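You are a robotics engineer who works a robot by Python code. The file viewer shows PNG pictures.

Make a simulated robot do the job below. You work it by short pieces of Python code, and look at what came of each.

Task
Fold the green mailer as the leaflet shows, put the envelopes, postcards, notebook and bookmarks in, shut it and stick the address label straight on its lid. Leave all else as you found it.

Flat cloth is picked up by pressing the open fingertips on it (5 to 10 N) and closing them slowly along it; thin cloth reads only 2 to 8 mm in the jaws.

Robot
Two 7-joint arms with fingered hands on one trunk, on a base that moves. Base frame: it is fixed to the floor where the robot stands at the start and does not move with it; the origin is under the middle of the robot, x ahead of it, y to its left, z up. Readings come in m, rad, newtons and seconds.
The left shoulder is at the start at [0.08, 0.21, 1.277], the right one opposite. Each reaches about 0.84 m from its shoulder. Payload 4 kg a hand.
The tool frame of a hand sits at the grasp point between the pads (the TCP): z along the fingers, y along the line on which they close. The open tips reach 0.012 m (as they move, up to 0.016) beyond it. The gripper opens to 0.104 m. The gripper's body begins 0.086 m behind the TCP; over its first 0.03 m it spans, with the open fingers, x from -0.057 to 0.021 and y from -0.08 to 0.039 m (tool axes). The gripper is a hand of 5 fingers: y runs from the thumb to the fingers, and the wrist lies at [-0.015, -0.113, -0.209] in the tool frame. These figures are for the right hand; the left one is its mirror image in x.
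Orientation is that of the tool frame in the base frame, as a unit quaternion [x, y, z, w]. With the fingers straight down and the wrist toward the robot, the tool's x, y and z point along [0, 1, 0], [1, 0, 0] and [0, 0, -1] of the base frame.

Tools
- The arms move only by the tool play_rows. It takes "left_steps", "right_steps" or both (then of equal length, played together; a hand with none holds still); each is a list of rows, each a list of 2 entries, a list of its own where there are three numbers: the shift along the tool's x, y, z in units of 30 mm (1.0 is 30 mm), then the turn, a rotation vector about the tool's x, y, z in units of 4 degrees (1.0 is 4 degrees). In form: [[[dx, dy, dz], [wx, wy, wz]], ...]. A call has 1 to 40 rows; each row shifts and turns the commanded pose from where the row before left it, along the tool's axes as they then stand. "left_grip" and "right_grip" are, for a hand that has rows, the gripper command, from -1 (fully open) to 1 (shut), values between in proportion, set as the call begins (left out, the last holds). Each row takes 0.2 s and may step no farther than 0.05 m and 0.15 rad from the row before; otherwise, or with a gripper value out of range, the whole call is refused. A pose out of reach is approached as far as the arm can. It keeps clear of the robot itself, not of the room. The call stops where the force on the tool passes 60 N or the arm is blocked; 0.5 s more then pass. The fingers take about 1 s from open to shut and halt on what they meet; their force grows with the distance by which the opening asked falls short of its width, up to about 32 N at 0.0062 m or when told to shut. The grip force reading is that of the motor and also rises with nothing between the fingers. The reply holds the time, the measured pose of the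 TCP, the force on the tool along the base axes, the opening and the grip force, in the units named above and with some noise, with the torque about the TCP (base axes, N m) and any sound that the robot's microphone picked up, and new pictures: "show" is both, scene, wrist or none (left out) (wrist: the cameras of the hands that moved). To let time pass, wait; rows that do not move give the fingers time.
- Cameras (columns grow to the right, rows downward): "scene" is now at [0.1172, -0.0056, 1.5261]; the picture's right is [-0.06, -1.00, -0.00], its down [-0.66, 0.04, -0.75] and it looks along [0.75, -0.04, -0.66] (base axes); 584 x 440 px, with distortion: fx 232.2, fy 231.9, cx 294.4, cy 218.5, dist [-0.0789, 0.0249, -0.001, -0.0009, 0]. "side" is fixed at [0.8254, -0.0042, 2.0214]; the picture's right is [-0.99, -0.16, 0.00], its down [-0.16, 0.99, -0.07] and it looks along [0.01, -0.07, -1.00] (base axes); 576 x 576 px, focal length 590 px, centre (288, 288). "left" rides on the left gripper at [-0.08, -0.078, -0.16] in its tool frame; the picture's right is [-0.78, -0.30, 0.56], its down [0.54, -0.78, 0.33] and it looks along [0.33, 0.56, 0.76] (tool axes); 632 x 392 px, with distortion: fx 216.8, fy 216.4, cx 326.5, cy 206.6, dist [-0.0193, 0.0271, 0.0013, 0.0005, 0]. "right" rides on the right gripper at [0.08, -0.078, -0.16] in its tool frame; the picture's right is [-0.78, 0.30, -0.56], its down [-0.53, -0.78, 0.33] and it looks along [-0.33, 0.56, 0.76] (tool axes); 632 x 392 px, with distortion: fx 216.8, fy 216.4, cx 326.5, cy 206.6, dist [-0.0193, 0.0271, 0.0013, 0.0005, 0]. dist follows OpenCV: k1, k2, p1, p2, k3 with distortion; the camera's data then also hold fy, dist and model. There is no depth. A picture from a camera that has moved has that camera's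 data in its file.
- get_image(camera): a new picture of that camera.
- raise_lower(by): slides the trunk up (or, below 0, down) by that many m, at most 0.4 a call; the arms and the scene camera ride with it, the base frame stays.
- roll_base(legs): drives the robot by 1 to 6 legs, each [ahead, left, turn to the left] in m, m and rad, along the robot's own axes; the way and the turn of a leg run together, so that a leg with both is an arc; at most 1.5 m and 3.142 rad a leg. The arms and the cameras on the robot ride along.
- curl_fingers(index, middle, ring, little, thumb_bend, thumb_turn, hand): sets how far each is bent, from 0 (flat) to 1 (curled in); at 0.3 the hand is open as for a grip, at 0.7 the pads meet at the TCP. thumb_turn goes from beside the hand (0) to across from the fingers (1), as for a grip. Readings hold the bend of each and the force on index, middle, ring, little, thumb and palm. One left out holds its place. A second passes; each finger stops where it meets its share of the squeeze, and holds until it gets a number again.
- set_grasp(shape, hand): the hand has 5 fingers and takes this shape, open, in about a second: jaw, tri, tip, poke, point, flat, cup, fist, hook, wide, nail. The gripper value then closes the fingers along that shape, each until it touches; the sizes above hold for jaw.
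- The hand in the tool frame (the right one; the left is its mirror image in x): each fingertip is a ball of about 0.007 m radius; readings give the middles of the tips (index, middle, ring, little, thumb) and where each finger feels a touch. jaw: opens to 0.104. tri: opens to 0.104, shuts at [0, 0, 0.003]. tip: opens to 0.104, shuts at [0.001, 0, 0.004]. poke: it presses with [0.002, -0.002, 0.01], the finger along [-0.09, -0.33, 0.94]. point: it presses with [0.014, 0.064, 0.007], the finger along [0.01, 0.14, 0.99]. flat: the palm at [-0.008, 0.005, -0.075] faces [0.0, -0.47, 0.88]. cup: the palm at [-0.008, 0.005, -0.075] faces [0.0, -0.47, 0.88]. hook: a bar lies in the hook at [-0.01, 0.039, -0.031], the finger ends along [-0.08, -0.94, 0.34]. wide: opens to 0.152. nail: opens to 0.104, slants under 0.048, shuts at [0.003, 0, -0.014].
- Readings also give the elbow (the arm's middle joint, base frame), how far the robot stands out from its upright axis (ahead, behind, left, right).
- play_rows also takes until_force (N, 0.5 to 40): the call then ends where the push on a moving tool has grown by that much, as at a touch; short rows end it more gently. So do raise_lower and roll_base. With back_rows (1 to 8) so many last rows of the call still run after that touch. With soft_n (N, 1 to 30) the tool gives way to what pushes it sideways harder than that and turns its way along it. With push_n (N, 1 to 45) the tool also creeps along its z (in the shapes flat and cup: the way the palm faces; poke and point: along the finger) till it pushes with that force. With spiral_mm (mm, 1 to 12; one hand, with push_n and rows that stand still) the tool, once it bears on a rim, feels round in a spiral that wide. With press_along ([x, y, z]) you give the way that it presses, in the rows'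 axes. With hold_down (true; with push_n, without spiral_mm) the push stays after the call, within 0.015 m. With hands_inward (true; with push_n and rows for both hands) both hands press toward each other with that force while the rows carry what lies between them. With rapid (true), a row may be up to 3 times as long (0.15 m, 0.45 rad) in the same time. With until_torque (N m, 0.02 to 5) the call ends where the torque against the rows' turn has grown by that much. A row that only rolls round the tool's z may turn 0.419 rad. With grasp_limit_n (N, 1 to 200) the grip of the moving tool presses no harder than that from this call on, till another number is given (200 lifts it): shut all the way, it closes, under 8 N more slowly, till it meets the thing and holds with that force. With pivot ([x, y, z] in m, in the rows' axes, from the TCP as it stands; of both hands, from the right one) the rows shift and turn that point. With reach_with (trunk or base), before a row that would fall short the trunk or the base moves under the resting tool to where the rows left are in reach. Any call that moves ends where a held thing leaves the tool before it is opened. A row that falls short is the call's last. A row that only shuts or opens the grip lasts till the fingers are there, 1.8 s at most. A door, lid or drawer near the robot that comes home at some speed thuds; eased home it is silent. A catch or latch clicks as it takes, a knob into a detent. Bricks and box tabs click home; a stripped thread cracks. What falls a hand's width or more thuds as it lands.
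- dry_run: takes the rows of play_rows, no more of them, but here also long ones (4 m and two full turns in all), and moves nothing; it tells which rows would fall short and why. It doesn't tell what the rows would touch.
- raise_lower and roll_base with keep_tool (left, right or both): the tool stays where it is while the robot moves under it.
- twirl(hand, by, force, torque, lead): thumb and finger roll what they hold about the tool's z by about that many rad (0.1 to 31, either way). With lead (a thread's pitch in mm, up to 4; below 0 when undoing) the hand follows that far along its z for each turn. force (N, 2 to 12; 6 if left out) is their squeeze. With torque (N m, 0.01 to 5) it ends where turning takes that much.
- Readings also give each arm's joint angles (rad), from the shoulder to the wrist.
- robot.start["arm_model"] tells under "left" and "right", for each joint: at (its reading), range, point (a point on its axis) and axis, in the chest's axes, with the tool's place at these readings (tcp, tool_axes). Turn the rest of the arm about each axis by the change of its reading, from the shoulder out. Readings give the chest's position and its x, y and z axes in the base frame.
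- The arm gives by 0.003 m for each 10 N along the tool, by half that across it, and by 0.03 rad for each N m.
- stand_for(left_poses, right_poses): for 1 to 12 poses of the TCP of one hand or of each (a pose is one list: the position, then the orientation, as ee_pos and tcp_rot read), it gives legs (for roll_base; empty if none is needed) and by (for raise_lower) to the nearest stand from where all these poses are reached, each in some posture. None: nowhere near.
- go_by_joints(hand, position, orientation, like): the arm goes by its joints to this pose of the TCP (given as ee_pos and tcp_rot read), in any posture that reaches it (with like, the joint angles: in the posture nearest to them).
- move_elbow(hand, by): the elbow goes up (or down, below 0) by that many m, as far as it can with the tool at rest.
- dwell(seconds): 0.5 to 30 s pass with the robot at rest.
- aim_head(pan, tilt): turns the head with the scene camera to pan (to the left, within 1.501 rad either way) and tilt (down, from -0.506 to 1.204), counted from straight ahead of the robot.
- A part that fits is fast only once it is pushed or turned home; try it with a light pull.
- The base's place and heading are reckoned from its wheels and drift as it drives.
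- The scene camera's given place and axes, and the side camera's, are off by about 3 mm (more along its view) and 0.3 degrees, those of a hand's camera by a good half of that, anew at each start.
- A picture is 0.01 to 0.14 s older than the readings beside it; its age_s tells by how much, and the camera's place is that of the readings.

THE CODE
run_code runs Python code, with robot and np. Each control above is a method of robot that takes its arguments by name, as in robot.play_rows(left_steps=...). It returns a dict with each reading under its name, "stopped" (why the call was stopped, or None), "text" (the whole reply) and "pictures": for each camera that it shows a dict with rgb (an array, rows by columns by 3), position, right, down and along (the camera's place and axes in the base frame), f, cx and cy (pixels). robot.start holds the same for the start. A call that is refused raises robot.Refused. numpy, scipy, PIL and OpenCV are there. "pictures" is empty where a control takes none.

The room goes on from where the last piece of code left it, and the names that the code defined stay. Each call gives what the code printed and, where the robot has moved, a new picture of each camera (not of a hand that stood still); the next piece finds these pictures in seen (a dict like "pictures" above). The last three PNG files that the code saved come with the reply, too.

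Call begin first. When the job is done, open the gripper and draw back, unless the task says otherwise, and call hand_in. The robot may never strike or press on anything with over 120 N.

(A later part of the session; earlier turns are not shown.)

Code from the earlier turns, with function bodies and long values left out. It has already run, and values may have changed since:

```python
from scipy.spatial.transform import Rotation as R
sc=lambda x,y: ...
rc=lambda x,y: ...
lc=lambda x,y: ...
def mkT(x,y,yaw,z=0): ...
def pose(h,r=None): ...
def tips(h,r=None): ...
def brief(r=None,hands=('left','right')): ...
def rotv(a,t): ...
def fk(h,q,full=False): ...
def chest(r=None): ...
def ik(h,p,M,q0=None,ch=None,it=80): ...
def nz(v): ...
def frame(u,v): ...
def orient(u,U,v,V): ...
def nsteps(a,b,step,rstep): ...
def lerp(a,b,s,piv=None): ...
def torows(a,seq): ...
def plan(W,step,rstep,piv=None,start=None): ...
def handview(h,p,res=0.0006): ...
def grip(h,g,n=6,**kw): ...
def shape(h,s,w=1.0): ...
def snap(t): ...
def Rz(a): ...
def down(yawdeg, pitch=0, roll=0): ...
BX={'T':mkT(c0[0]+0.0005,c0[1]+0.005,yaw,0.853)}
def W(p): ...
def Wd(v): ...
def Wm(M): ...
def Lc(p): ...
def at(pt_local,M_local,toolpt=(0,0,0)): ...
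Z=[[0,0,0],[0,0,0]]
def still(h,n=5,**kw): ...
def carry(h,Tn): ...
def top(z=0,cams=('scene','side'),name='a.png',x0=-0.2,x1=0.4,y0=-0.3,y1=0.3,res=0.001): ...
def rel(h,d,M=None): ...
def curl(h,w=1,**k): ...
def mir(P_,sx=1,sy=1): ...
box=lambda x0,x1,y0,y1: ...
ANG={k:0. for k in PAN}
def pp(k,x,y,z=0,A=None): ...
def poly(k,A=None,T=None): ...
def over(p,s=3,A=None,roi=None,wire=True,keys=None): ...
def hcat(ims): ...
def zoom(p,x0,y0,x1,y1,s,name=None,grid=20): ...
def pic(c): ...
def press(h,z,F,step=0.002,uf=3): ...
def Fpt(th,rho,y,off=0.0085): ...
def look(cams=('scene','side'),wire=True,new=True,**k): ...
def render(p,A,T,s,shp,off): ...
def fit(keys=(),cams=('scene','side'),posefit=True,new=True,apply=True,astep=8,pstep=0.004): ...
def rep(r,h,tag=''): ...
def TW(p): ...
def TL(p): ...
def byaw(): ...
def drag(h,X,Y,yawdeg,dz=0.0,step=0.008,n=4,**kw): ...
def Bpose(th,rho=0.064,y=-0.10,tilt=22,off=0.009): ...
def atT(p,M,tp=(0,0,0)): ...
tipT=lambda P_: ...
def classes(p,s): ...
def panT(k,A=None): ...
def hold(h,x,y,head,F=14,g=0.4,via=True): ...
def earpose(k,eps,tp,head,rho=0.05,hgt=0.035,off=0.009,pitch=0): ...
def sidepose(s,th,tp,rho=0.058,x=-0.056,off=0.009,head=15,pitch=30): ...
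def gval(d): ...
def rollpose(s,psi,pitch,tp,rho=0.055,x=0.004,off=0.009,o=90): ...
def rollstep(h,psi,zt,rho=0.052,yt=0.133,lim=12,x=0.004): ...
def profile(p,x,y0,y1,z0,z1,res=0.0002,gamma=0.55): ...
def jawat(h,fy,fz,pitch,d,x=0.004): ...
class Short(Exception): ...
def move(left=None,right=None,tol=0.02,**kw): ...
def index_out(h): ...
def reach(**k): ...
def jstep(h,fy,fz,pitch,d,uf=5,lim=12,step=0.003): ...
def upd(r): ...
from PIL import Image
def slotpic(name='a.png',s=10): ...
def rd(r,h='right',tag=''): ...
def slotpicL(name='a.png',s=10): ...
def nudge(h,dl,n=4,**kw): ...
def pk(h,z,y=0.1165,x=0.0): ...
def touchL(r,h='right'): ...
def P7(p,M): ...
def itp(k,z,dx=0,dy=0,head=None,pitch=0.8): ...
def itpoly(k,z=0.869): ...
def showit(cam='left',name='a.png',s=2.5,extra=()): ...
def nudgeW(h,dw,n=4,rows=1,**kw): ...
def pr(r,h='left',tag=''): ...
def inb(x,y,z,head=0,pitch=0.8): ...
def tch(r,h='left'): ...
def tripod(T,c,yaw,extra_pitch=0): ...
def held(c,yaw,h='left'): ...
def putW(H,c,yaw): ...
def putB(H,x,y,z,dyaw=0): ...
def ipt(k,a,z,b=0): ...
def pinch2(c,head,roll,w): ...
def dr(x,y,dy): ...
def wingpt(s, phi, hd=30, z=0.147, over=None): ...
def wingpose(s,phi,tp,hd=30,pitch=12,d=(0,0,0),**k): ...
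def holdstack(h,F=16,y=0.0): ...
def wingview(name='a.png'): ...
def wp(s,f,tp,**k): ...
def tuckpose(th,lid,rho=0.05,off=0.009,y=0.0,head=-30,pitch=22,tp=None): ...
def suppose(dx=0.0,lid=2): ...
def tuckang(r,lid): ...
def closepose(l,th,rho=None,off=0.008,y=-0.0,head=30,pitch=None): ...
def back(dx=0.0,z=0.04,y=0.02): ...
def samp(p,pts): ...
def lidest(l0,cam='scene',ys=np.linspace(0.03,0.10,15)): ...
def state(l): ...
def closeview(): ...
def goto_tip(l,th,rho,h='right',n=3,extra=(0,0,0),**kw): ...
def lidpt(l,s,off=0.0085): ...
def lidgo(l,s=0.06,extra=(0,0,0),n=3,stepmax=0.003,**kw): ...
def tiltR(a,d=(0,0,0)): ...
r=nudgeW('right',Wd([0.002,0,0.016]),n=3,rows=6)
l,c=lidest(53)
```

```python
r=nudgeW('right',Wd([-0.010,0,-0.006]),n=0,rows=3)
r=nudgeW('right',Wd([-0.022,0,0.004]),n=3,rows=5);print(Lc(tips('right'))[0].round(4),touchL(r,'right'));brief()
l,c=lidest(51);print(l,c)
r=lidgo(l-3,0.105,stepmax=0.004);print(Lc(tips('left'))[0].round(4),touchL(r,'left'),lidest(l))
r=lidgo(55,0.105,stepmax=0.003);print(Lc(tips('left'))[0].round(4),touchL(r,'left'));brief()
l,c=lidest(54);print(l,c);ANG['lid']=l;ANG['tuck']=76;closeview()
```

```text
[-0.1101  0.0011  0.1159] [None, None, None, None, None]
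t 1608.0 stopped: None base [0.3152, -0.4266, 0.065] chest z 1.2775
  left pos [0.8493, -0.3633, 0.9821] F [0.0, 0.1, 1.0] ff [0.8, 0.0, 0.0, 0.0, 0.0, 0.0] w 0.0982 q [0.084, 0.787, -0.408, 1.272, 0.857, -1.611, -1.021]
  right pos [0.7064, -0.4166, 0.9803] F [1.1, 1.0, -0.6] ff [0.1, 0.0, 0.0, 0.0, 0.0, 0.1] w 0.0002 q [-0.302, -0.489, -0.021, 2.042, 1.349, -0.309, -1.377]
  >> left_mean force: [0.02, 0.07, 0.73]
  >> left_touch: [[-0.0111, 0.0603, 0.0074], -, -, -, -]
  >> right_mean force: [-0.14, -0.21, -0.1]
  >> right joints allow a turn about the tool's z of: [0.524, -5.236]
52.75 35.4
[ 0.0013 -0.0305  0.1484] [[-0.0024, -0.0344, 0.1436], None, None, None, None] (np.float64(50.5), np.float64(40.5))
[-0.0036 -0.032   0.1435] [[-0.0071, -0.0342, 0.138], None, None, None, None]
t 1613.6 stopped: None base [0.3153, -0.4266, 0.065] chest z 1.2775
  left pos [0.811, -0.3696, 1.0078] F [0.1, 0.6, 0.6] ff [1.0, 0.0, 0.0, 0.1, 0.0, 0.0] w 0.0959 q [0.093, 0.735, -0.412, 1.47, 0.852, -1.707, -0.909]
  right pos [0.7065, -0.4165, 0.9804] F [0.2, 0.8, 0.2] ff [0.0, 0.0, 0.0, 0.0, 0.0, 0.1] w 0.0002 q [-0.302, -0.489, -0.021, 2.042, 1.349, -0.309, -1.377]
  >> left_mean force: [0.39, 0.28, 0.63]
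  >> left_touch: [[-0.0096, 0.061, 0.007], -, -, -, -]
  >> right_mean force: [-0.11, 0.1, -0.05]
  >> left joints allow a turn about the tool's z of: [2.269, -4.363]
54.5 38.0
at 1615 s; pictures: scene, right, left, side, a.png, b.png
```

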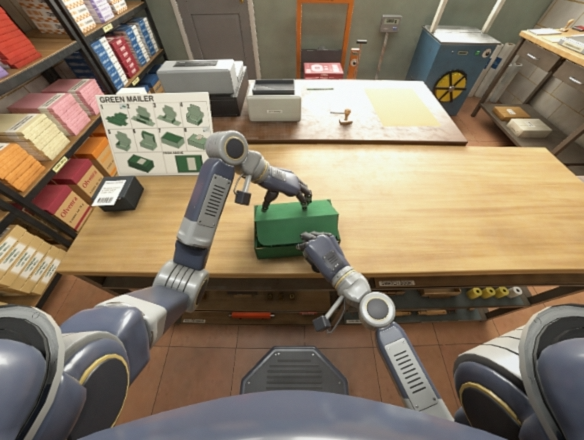

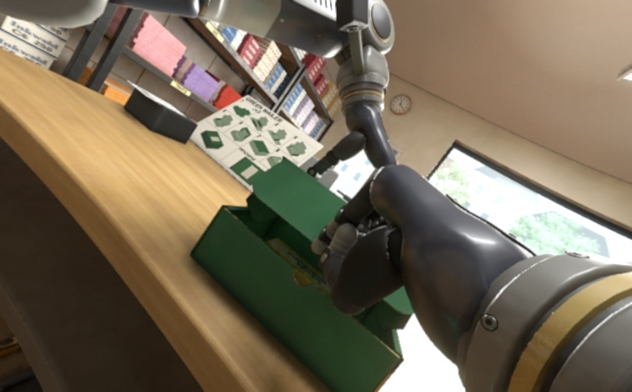

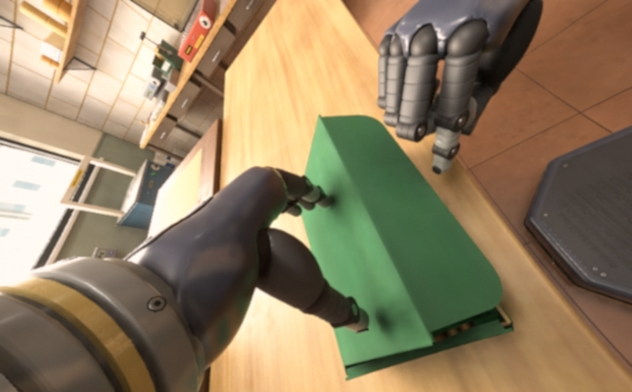

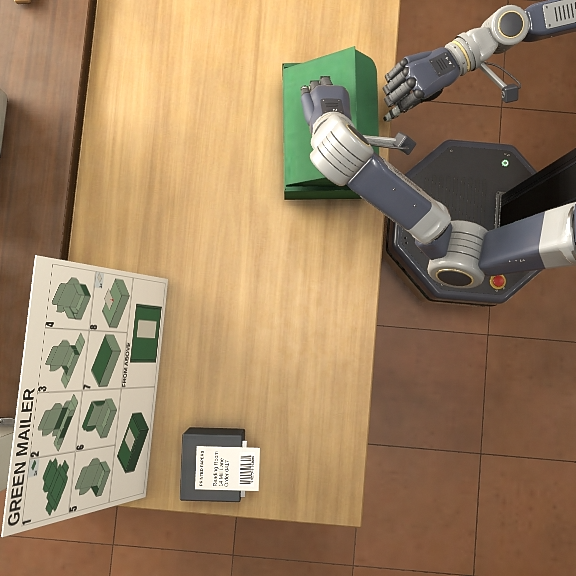

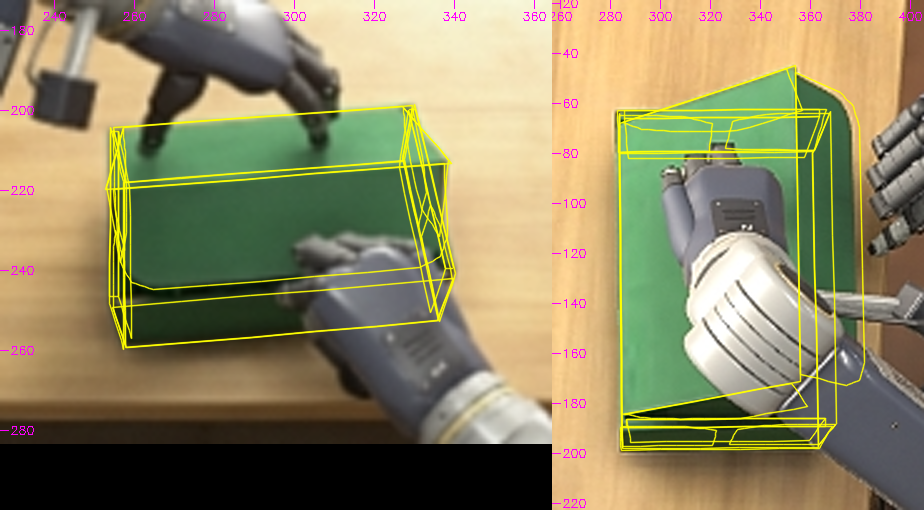

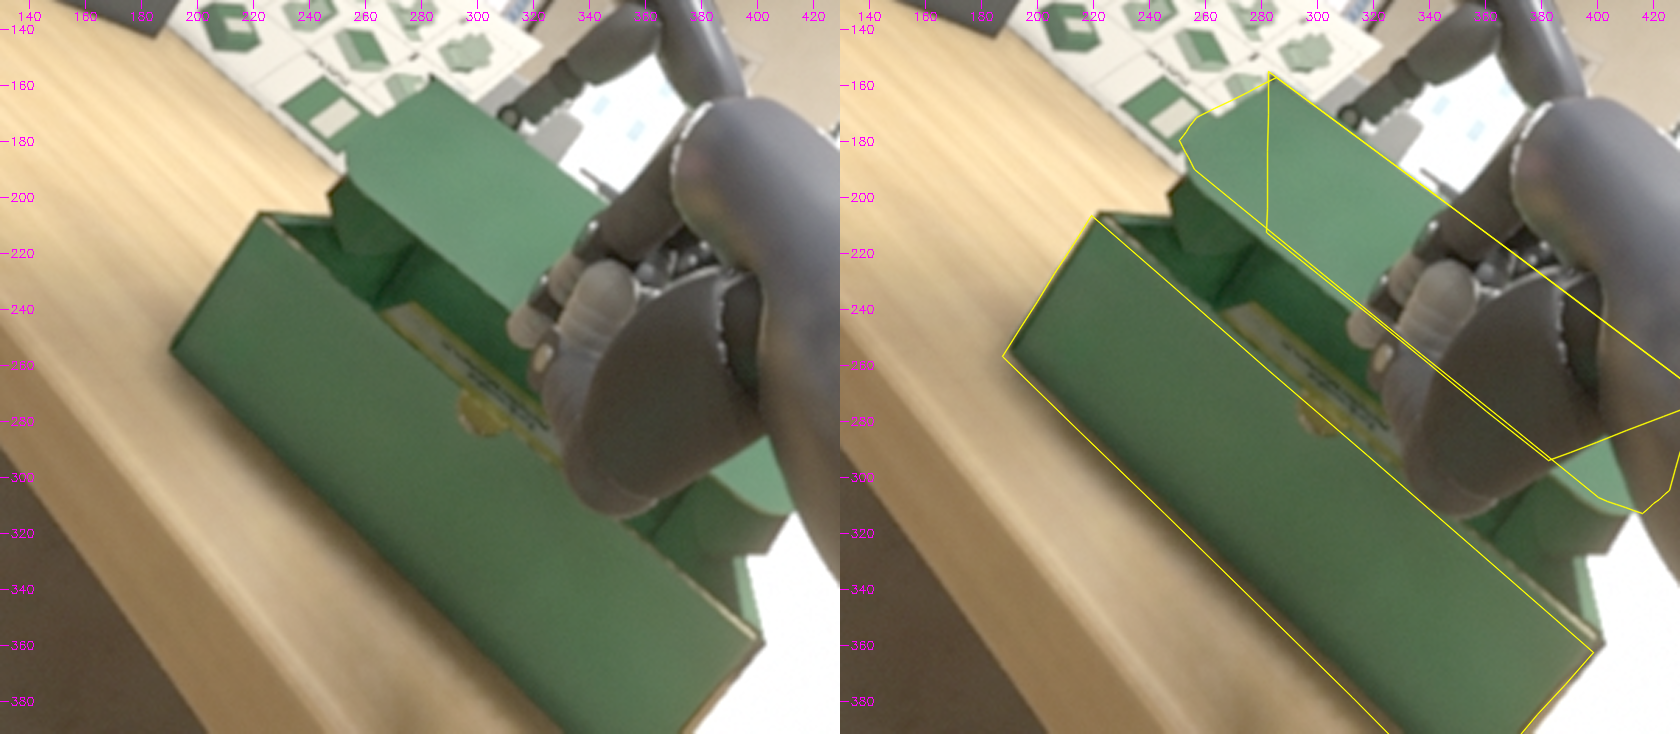

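```python
r=lidgo(60.5,0.105,stepmax=0.003);print(Lc(tips('left'))[0].round(4),touchL(r,'left'));l,c=lidest(59);print(l,c)
tgt=pp('tuck',0.304+0.047,0,-0.012,{'tuck':80,'lid':l});d=tgt-Lc(tips('right'))[0];d[1]=0;print(tgt,d)
P=tiltR(9,d);dr=move(right=P,dry=True);print(dr['text'][:200])
if 'every row' in dr['text'][:30]:
    r=move(right=P,step=0.005,rstep=0.03);print(Lc(tips('right'))[0].round(4),touchL(r,'right'))
    r=goto_tip(l,92,0.047);print(Lc(tips('right'))[0].round(4),touchL(r,'right'),state(l));brief()
    l,c=lidest(l);print(l,c,state(l));ANG['lid']=l;ANG['tuck']=state(l)[0];closeview()
```

```text
[-0.0071 -0.0236  0.1293] [[-0.0111, -0.0296, 0.1234], None, None, None, None]
61.75 40.3
[-0.0944  0.      0.1165] [0.0156 0.     0.0005]
every row is in reach
right fingertips at the last pose, as now bent (base frame): [[0.723, -0.41, 0.978], [0.695, -0.445, 1.005], [0.699, -0.462, 1.008], [0.702, -0.476, 1.012], [0.69, -0.43, 1.001]]
every row is in reach
right fingertips at the last pose, as now bent (base frame): [[0.723, -0.41, 0.978], [0.695, -0.445, 1.005], [0.699, -0.462, 1.008], [0.702, -0.476, 1.012], [0.69, -0.43, 1.001]]
[-0.0918  0.0014  0.1152] [None, None, None, None, None]
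[-0.0842  0.0012  0.1101] [[-0.0748, 0.0001, 0.1091], None, None, None, None] (np.float64(90.1), np.float64(0.045), array([-0.0875,  0.    ,  0.0869]))
t 1623.0 stopped: None base [0.3152, -0.4266, 0.065] chest z 1.2775
  left pos [0.807, -0.3708, 0.9967] F [0.6, 0.9, 0.7] ff [0.5, 0.1, 0.1, 0.0, 0.1, 0.0] w 0.0951 q [0.096, 0.703, -0.417, 1.477, 0.841, -1.691, -0.923]
  right pos [0.7303, -0.4119, 0.974] F [-0.7, -0.5, 0.8] ff [1.2, 0.0, 0.0, 0.0, 0.0, 0.0] w 0.0002 q [-0.145, -0.426, -0.101, 1.883, 1.934, -0.414, -2.068]
  >> left_mean force: [0.31, 0.49, 0.67]
  >> left_touch: [[-0.0088, 0.0568, 0.0099], -, -, -, -]
  >> right_mean force: [-1.6, -0.62, 0.07]
  >> right_touch: [[-0.0034, 0.0028, 0.0098], -, -, -, -]
  >> right joints allow a turn about the tool's z of: [0.524, -2.967]
61.75 45.1 (np.float64(90.1), np.float64(0.045), array([-0.0875,  0.    ,  0.0869]))
at 1624 s; pictures: scene, right, left, side, a.png, b.png
```

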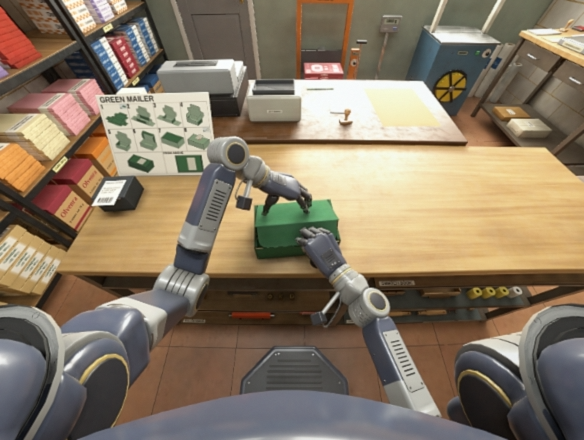

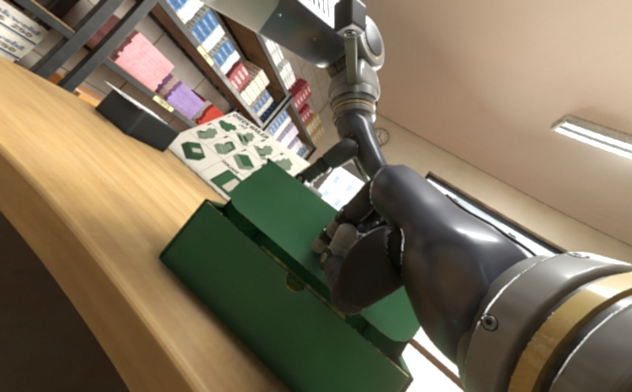

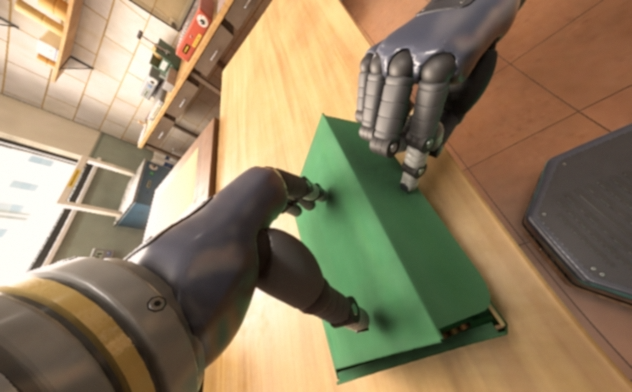

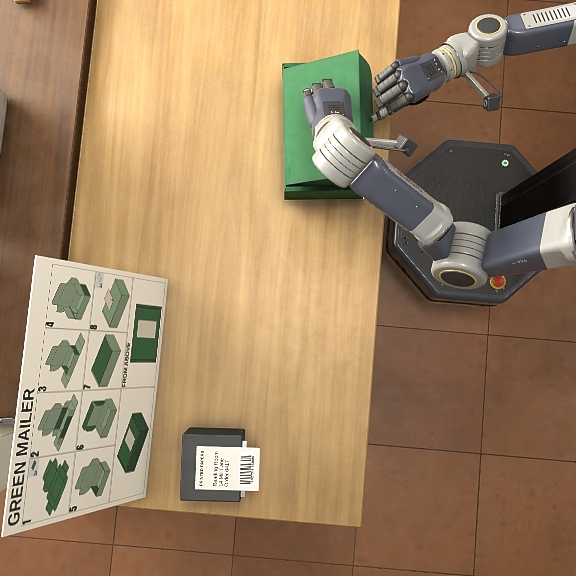

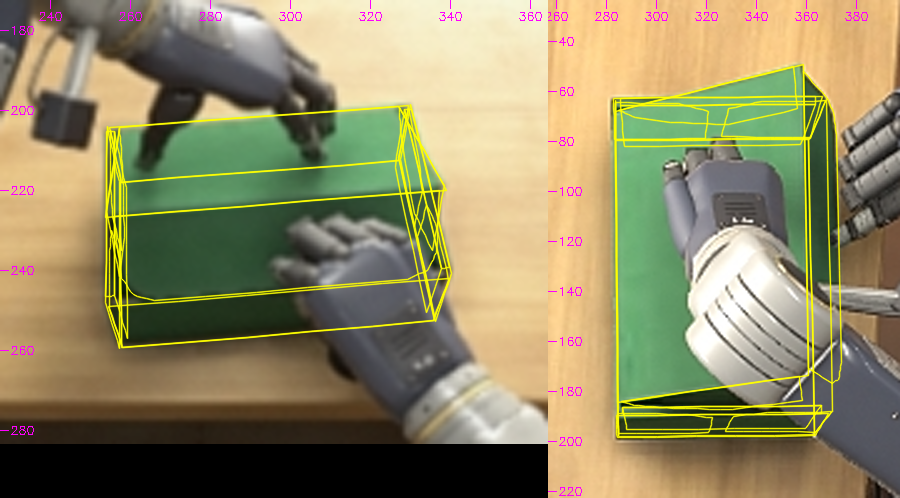

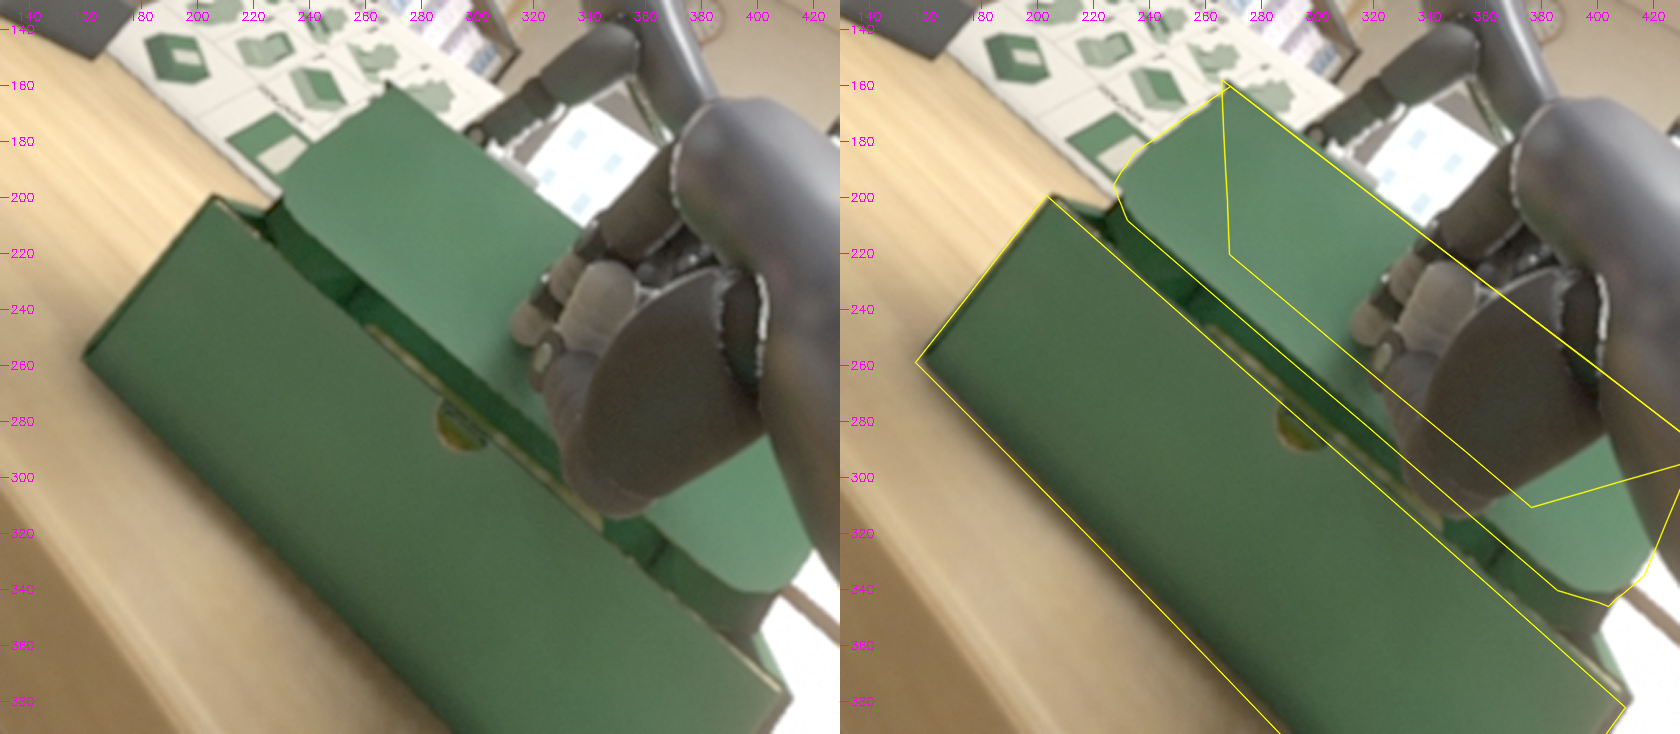

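```python
r=goto_tip(l,101.5,0.046);print(Lc(tips('right'))[0].round(4),touchL(r,'right'),state(l));brief()
l,c=lidest(l);print(l,c,state(l));ANG['lid']=l;ANG['tuck']=state(l)[0];closeview()
p=pic('left');Image.fromarray(hcat([over(p,2.6,roi=(270,80,560,392),wire=False),over(p,2.6,roi=(270,80,560,392),keys=('F','tuck','lid'))])).save('c.png')
```

```text
[-0.0743  0.0022  0.1043] [[-0.0657, -0.0, 0.1026], None, None, None, None] (np.float64(104.6), np.float64(0.0448), array([-0.0718,  0.    ,  0.0809]))
t 1625.3 stopped: None base [0.3152, -0.4266, 0.065] chest z 1.2775
  left pos [0.807, -0.371, 0.9964] F [-0.1, -0.4, -0.5] ff [0.0, 0.0, 0.0, 0.0, 0.0, 0.0] w 0.0979 q [0.096, 0.705, -0.419, 1.477, 0.84, -1.691, -0.923]
  right pos [0.7385, -0.4107, 0.9667] F [-1.3, -1.3, 1.6] ff [1.8, 0.0, 0.1, 0.1, 0.0, 0.0] w 0.0002 q [-0.131, -0.4, -0.106, 1.847, 1.948, -0.424, -2.084]
  >> left_mean force: [-0.16, 0.15, 0.19]
  >> right_mean force: [-2.12, -0.9, 1.46]
  >> right_touch: [[-0.0038, 0.0038, 0.01], -, -, -, -]
  >> right joints allow a turn about the tool's z of: [0.524, -2.967]
61.0 51.0 (np.float64(104.7), np.float64(0.0468), array([-0.0715,  0.    ,  0.0828]))
at 1625 s; pictures: scene, right, side, a.png, b.png, c.png
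```

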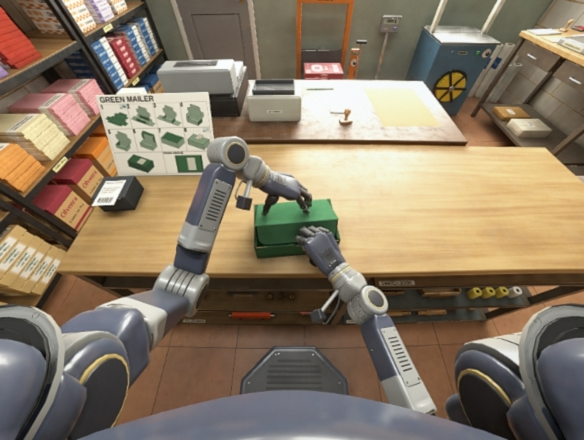

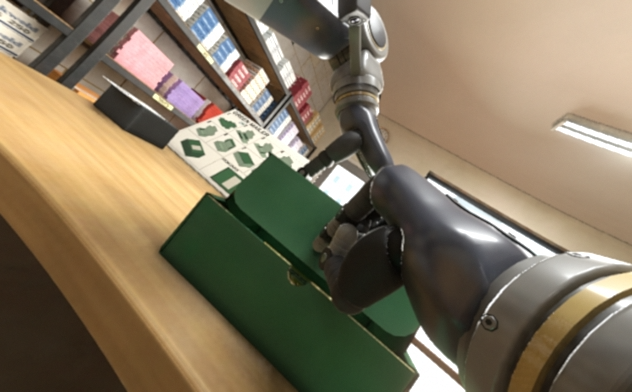

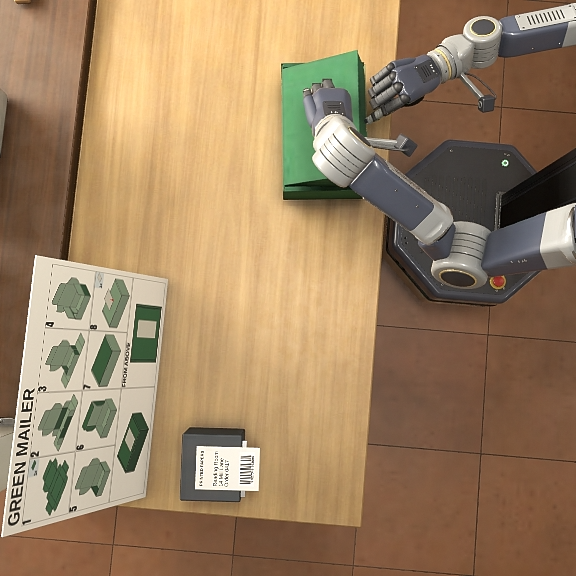

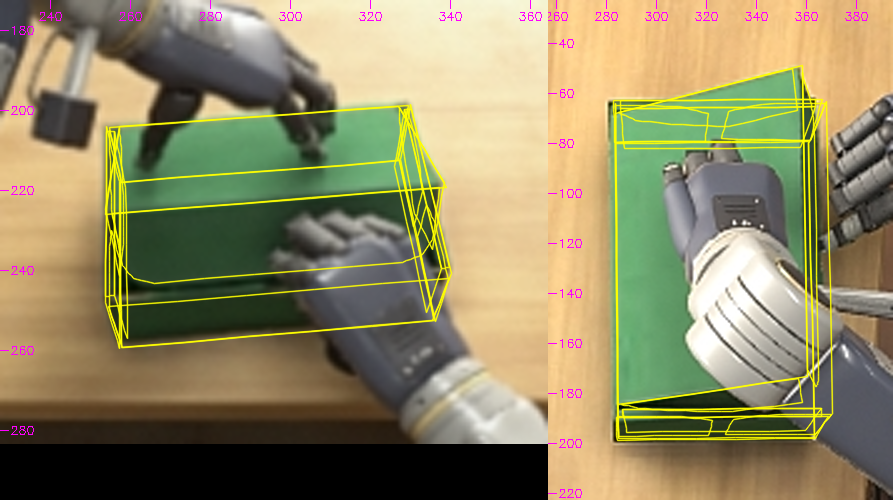

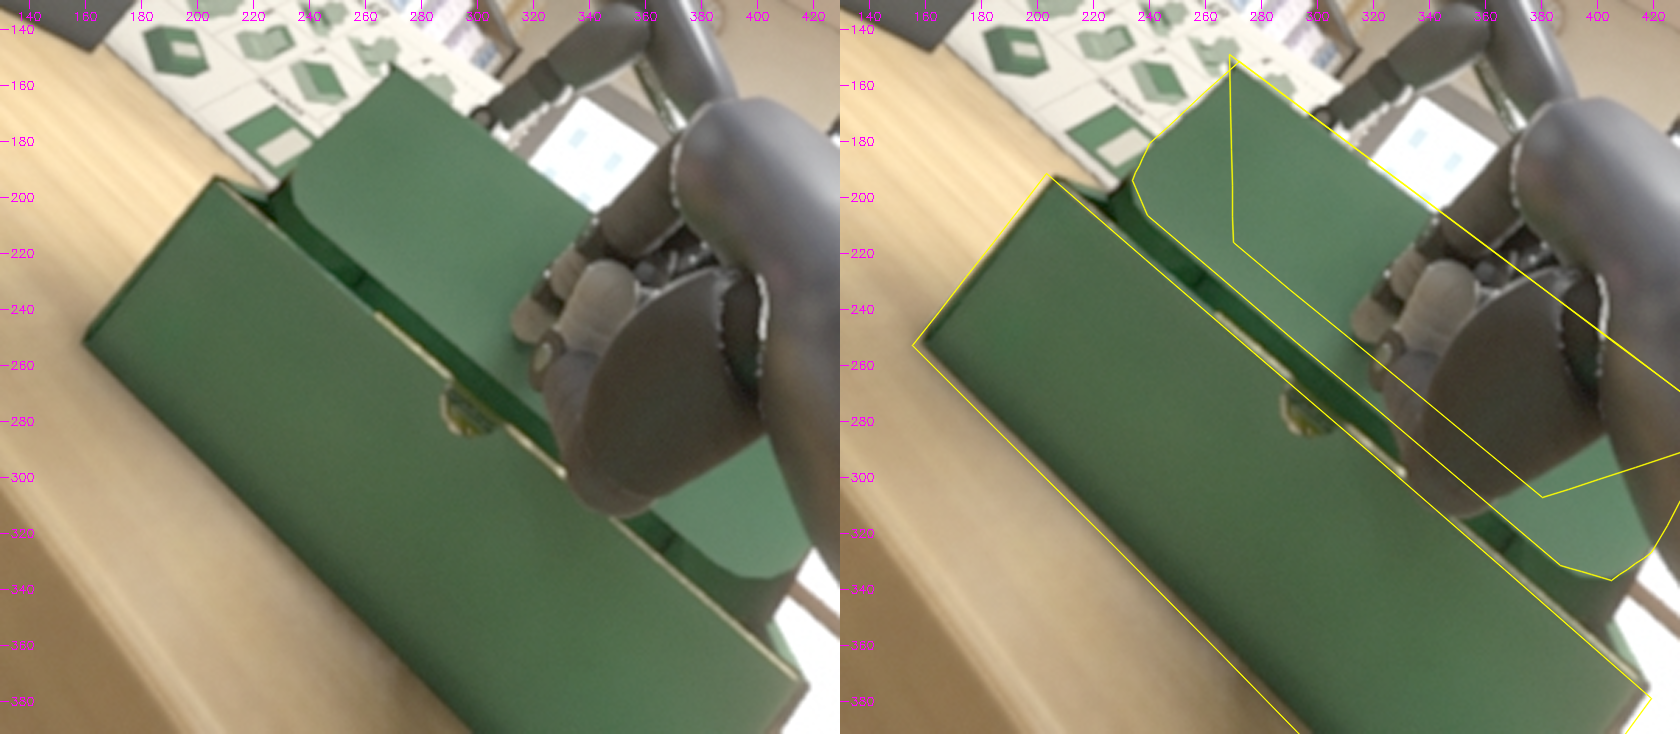

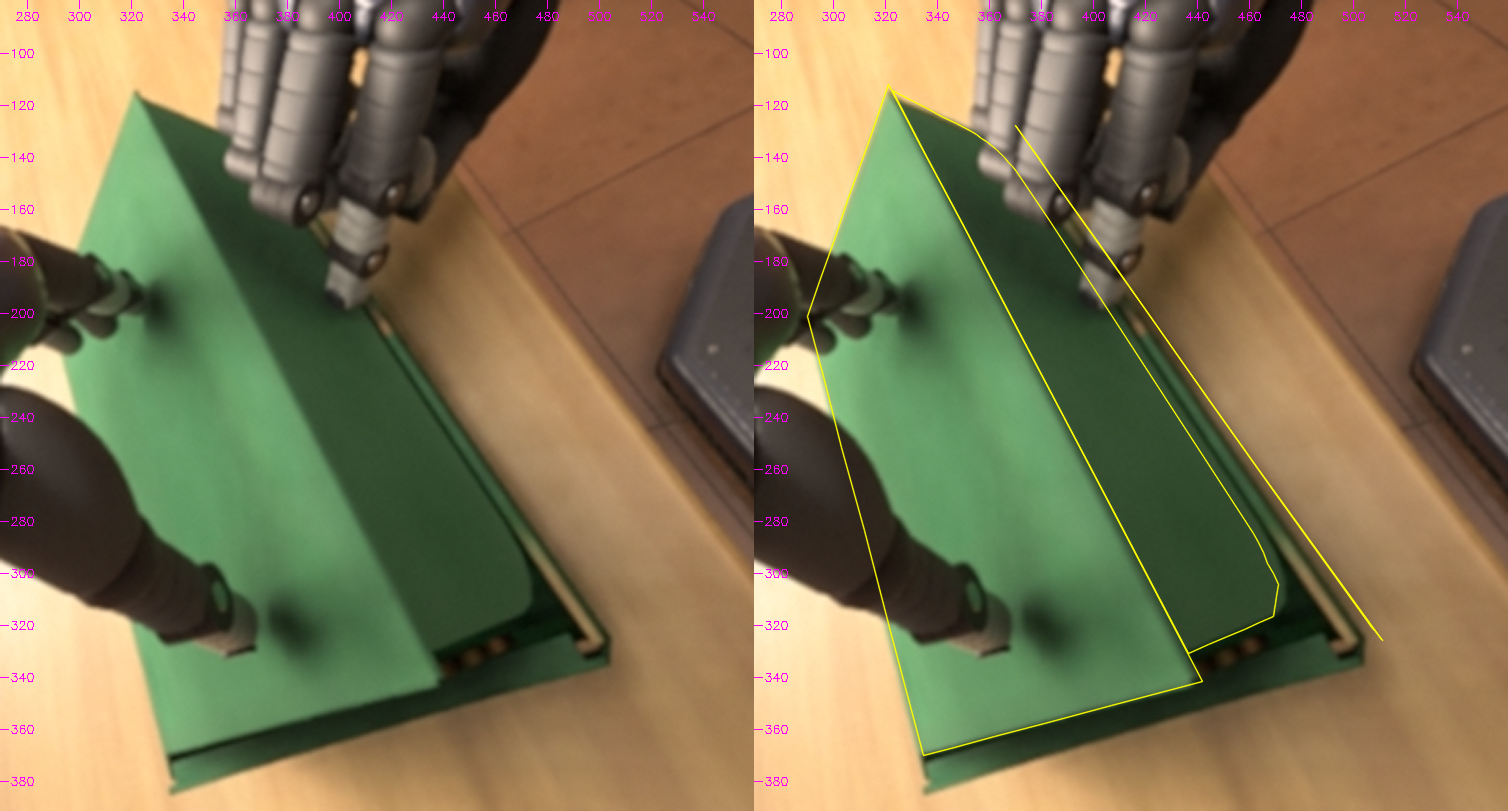

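```python
BX['T'][:3,3]+=Wd([0.0035,0,0])
def both(dl,dr,rows=6,n=3,**kw):
    S={}
    for h,d in (('left',dl),('right',dr)):
        p,M=pose(h);v=M.T@Wd(d)/0.03/rows
        S[h+'_steps']=[[list(map(float,v)),[0,0,0]]]*rows+[Z]*n
    return upd(robot.play_rows(**S,**kw))
def views():
    closeview();p=pic('left');Image.fromarray(hcat([over(p,2.6,roi=(270,80,560,392),wire=False),over(p,2.6,roi=(270,80,560,392),keys=('F','tuck','lid'))])).save('c.png')
r=both([-0.004,0,-0.011],[-0.001,0,-0.012]);brief();print(Lc(tips('right'))[0].round(4),Lc(tips('left'))[0].round(4))
l,c=lidest(66);print(l,c,state(l));ANG['lid']=l;ANG['tuck']=state(l)[0];views()
```

```text
t 1628.3 stopped: None base [0.3152, -0.4266, 0.065] chest z 1.2767
  left pos [0.8048, -0.3728, 0.9875] F [1.4, 1.4, 7.3] ff [6.4, 0.0, 0.1, 0.1, 0.0, 0.0] w 0.0983 q [0.101, 0.674, -0.419, 1.482, 0.836, -1.665, -0.939]
  right pos [0.7368, -0.4116, 0.9554] F [-3.9, -1.5, -0.9] ff [3.9, 0.0, 0.0, 0.0, 0.1, 0.0] w 0.0002 q [-0.098, -0.4, -0.124, 1.81, 1.99, -0.452, -2.142]
  >> left_mean force: [0.85, 1.61, 6.52]
  >> left_touch: [[-0.0088, 0.0636, 0.0069], -, -, -, -]
  >> right_mean force: [-1.61, -0.8, 0.08]
  >> right_touch: [[-0.0029, 0.0025, 0.0088], -, -, -, -]
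  >> left joints allow a turn about the tool's z of: [2.443, -4.363]
  >> right joints allow a turn about the tool's z of: [0.524, -2.793]
[-0.0808 -0.0002  0.0905] [-0.0134 -0.0342  0.1231]
65.75 48.6 (np.float64(99.7), np.float64(0.0495), array([-0.0775,  0.    ,  0.0716]))
at 1628 s; pictures: scene, right, left, side, a.png, b.png, c.png
```

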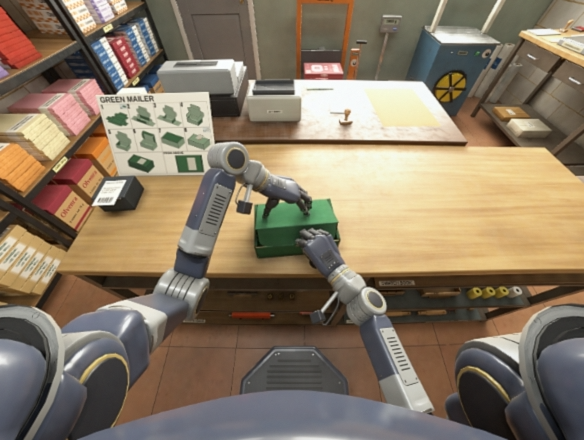

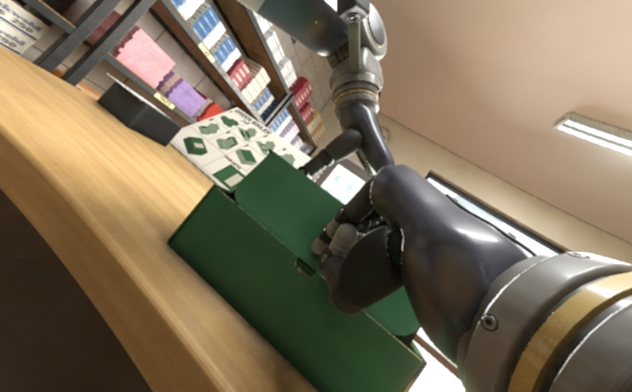

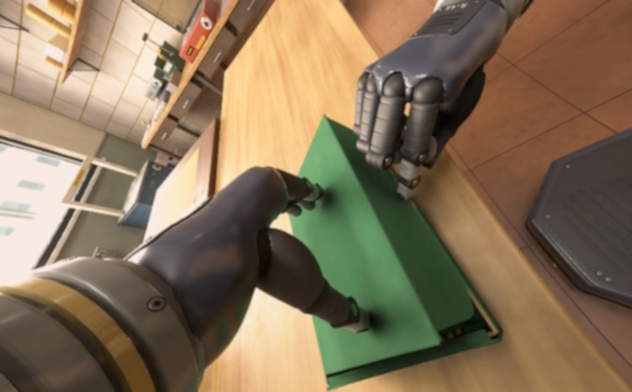

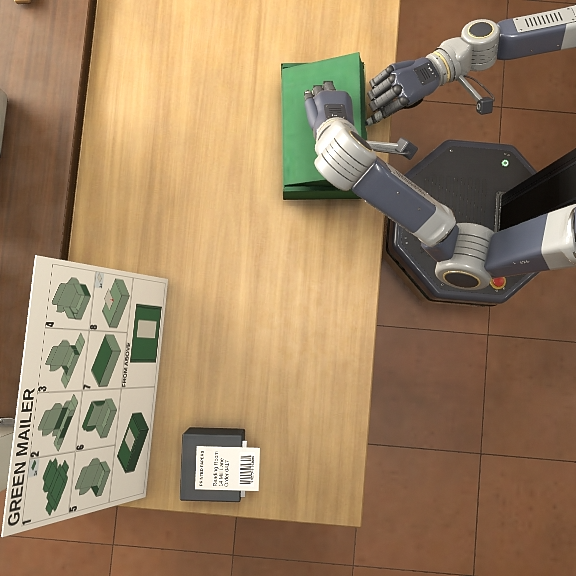

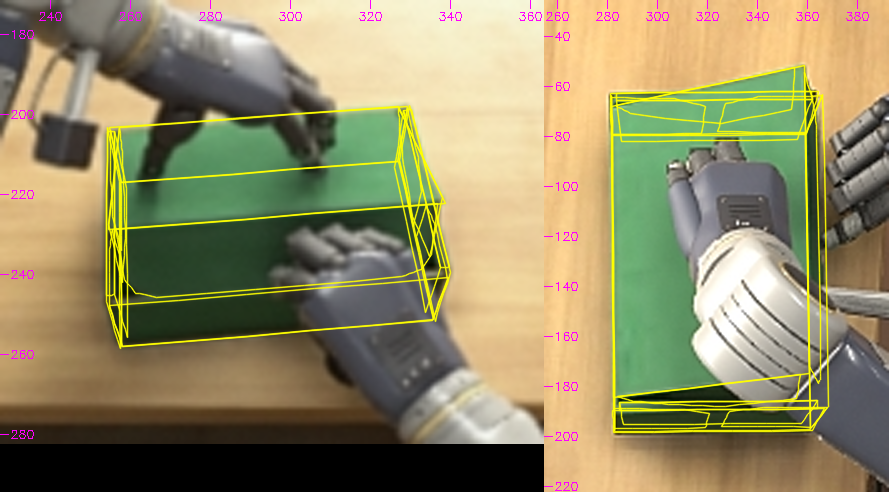

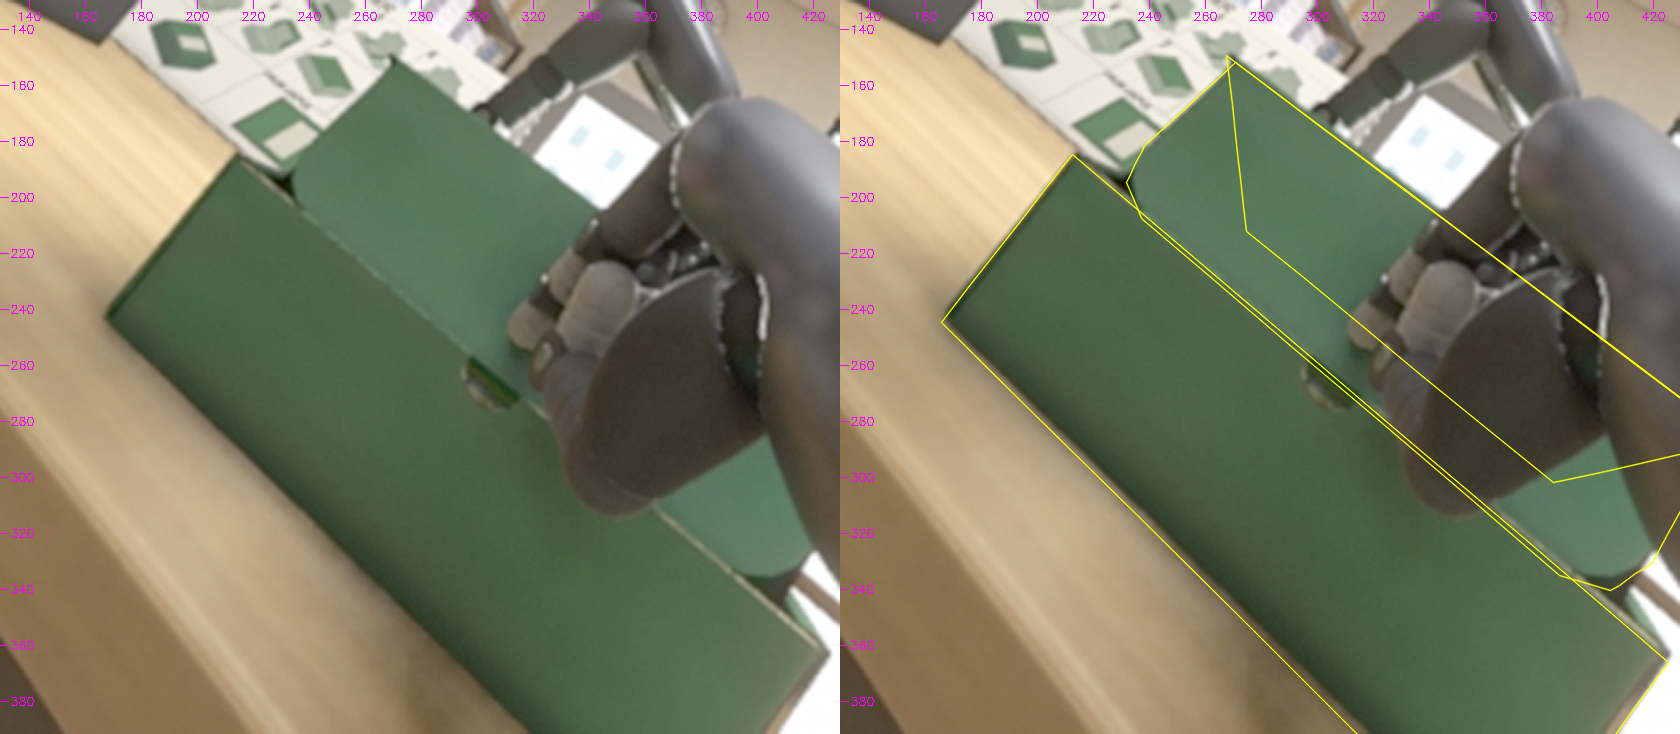

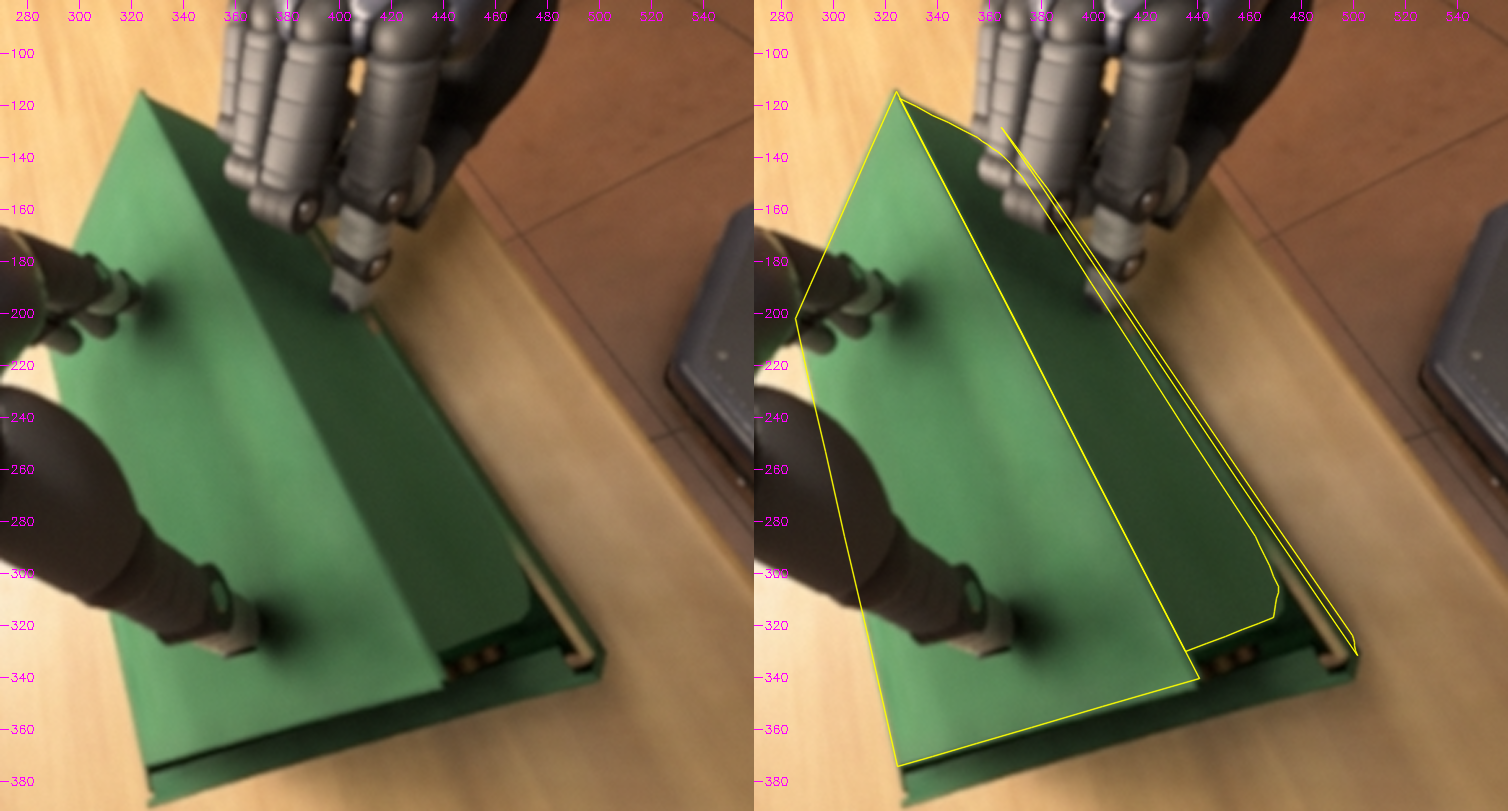

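```python
r=both([0.0,0,0.002],[0.004,0,0.001],rows=4);brief();print(Lc(tips('right'))[0].round(4),Lc(tips('left'))[0].round(4))
l,c=lidest(66);print(l,c,state(l));ANG['lid']=l;ANG['tuck']=state(l)[0];views()
```

```text
t 1630.2 stopped: None base [0.3153, -0.4266, 0.065] chest z 1.2757
  left pos [0.8042, -0.3717, 0.9881] F [1.2, -1.4, 1.8] ff [2.3, 0.1, 0.0, 0.0, 0.0, 0.0] w 0.0973 q [0.099, 0.674, -0.422, 1.487, 0.831, -1.674, -0.93]
  right pos [0.7414, -0.4109, 0.9571] F [-2.6, 0.1, -0.4] ff [2.7, 0.1, 0.0, 0.0, 0.1, 0.0] w 0.0002 q [-0.105, -0.384, -0.12, 1.805, 1.977, -0.447, -2.122]
  >> left_mean force: [1.65, -0.28, 1.47]
  >> left_touch: [[-0.0092, 0.0575, 0.0076], -, -, -, -]
  >> right_mean force: [-3.33, -0.38, -0.58]
  >> right_touch: [[-0.0026, 0.0021, 0.0096], -, -, -, -]
  >> left joints allow a turn about the tool's z of: [2.443, -4.363]
  >> right joints allow a turn about the tool's z of: [0.524, -2.793]
[-0.0762  0.0003  0.0928] [-0.0141 -0.0305  0.1224]
67.0 54.5 (np.float64(104.4), np.float64(0.0422), array([-0.072 ,  0.    ,  0.0671]))
at 1631 s; pictures: scene, right, side, a.png, b.png, c.png
```

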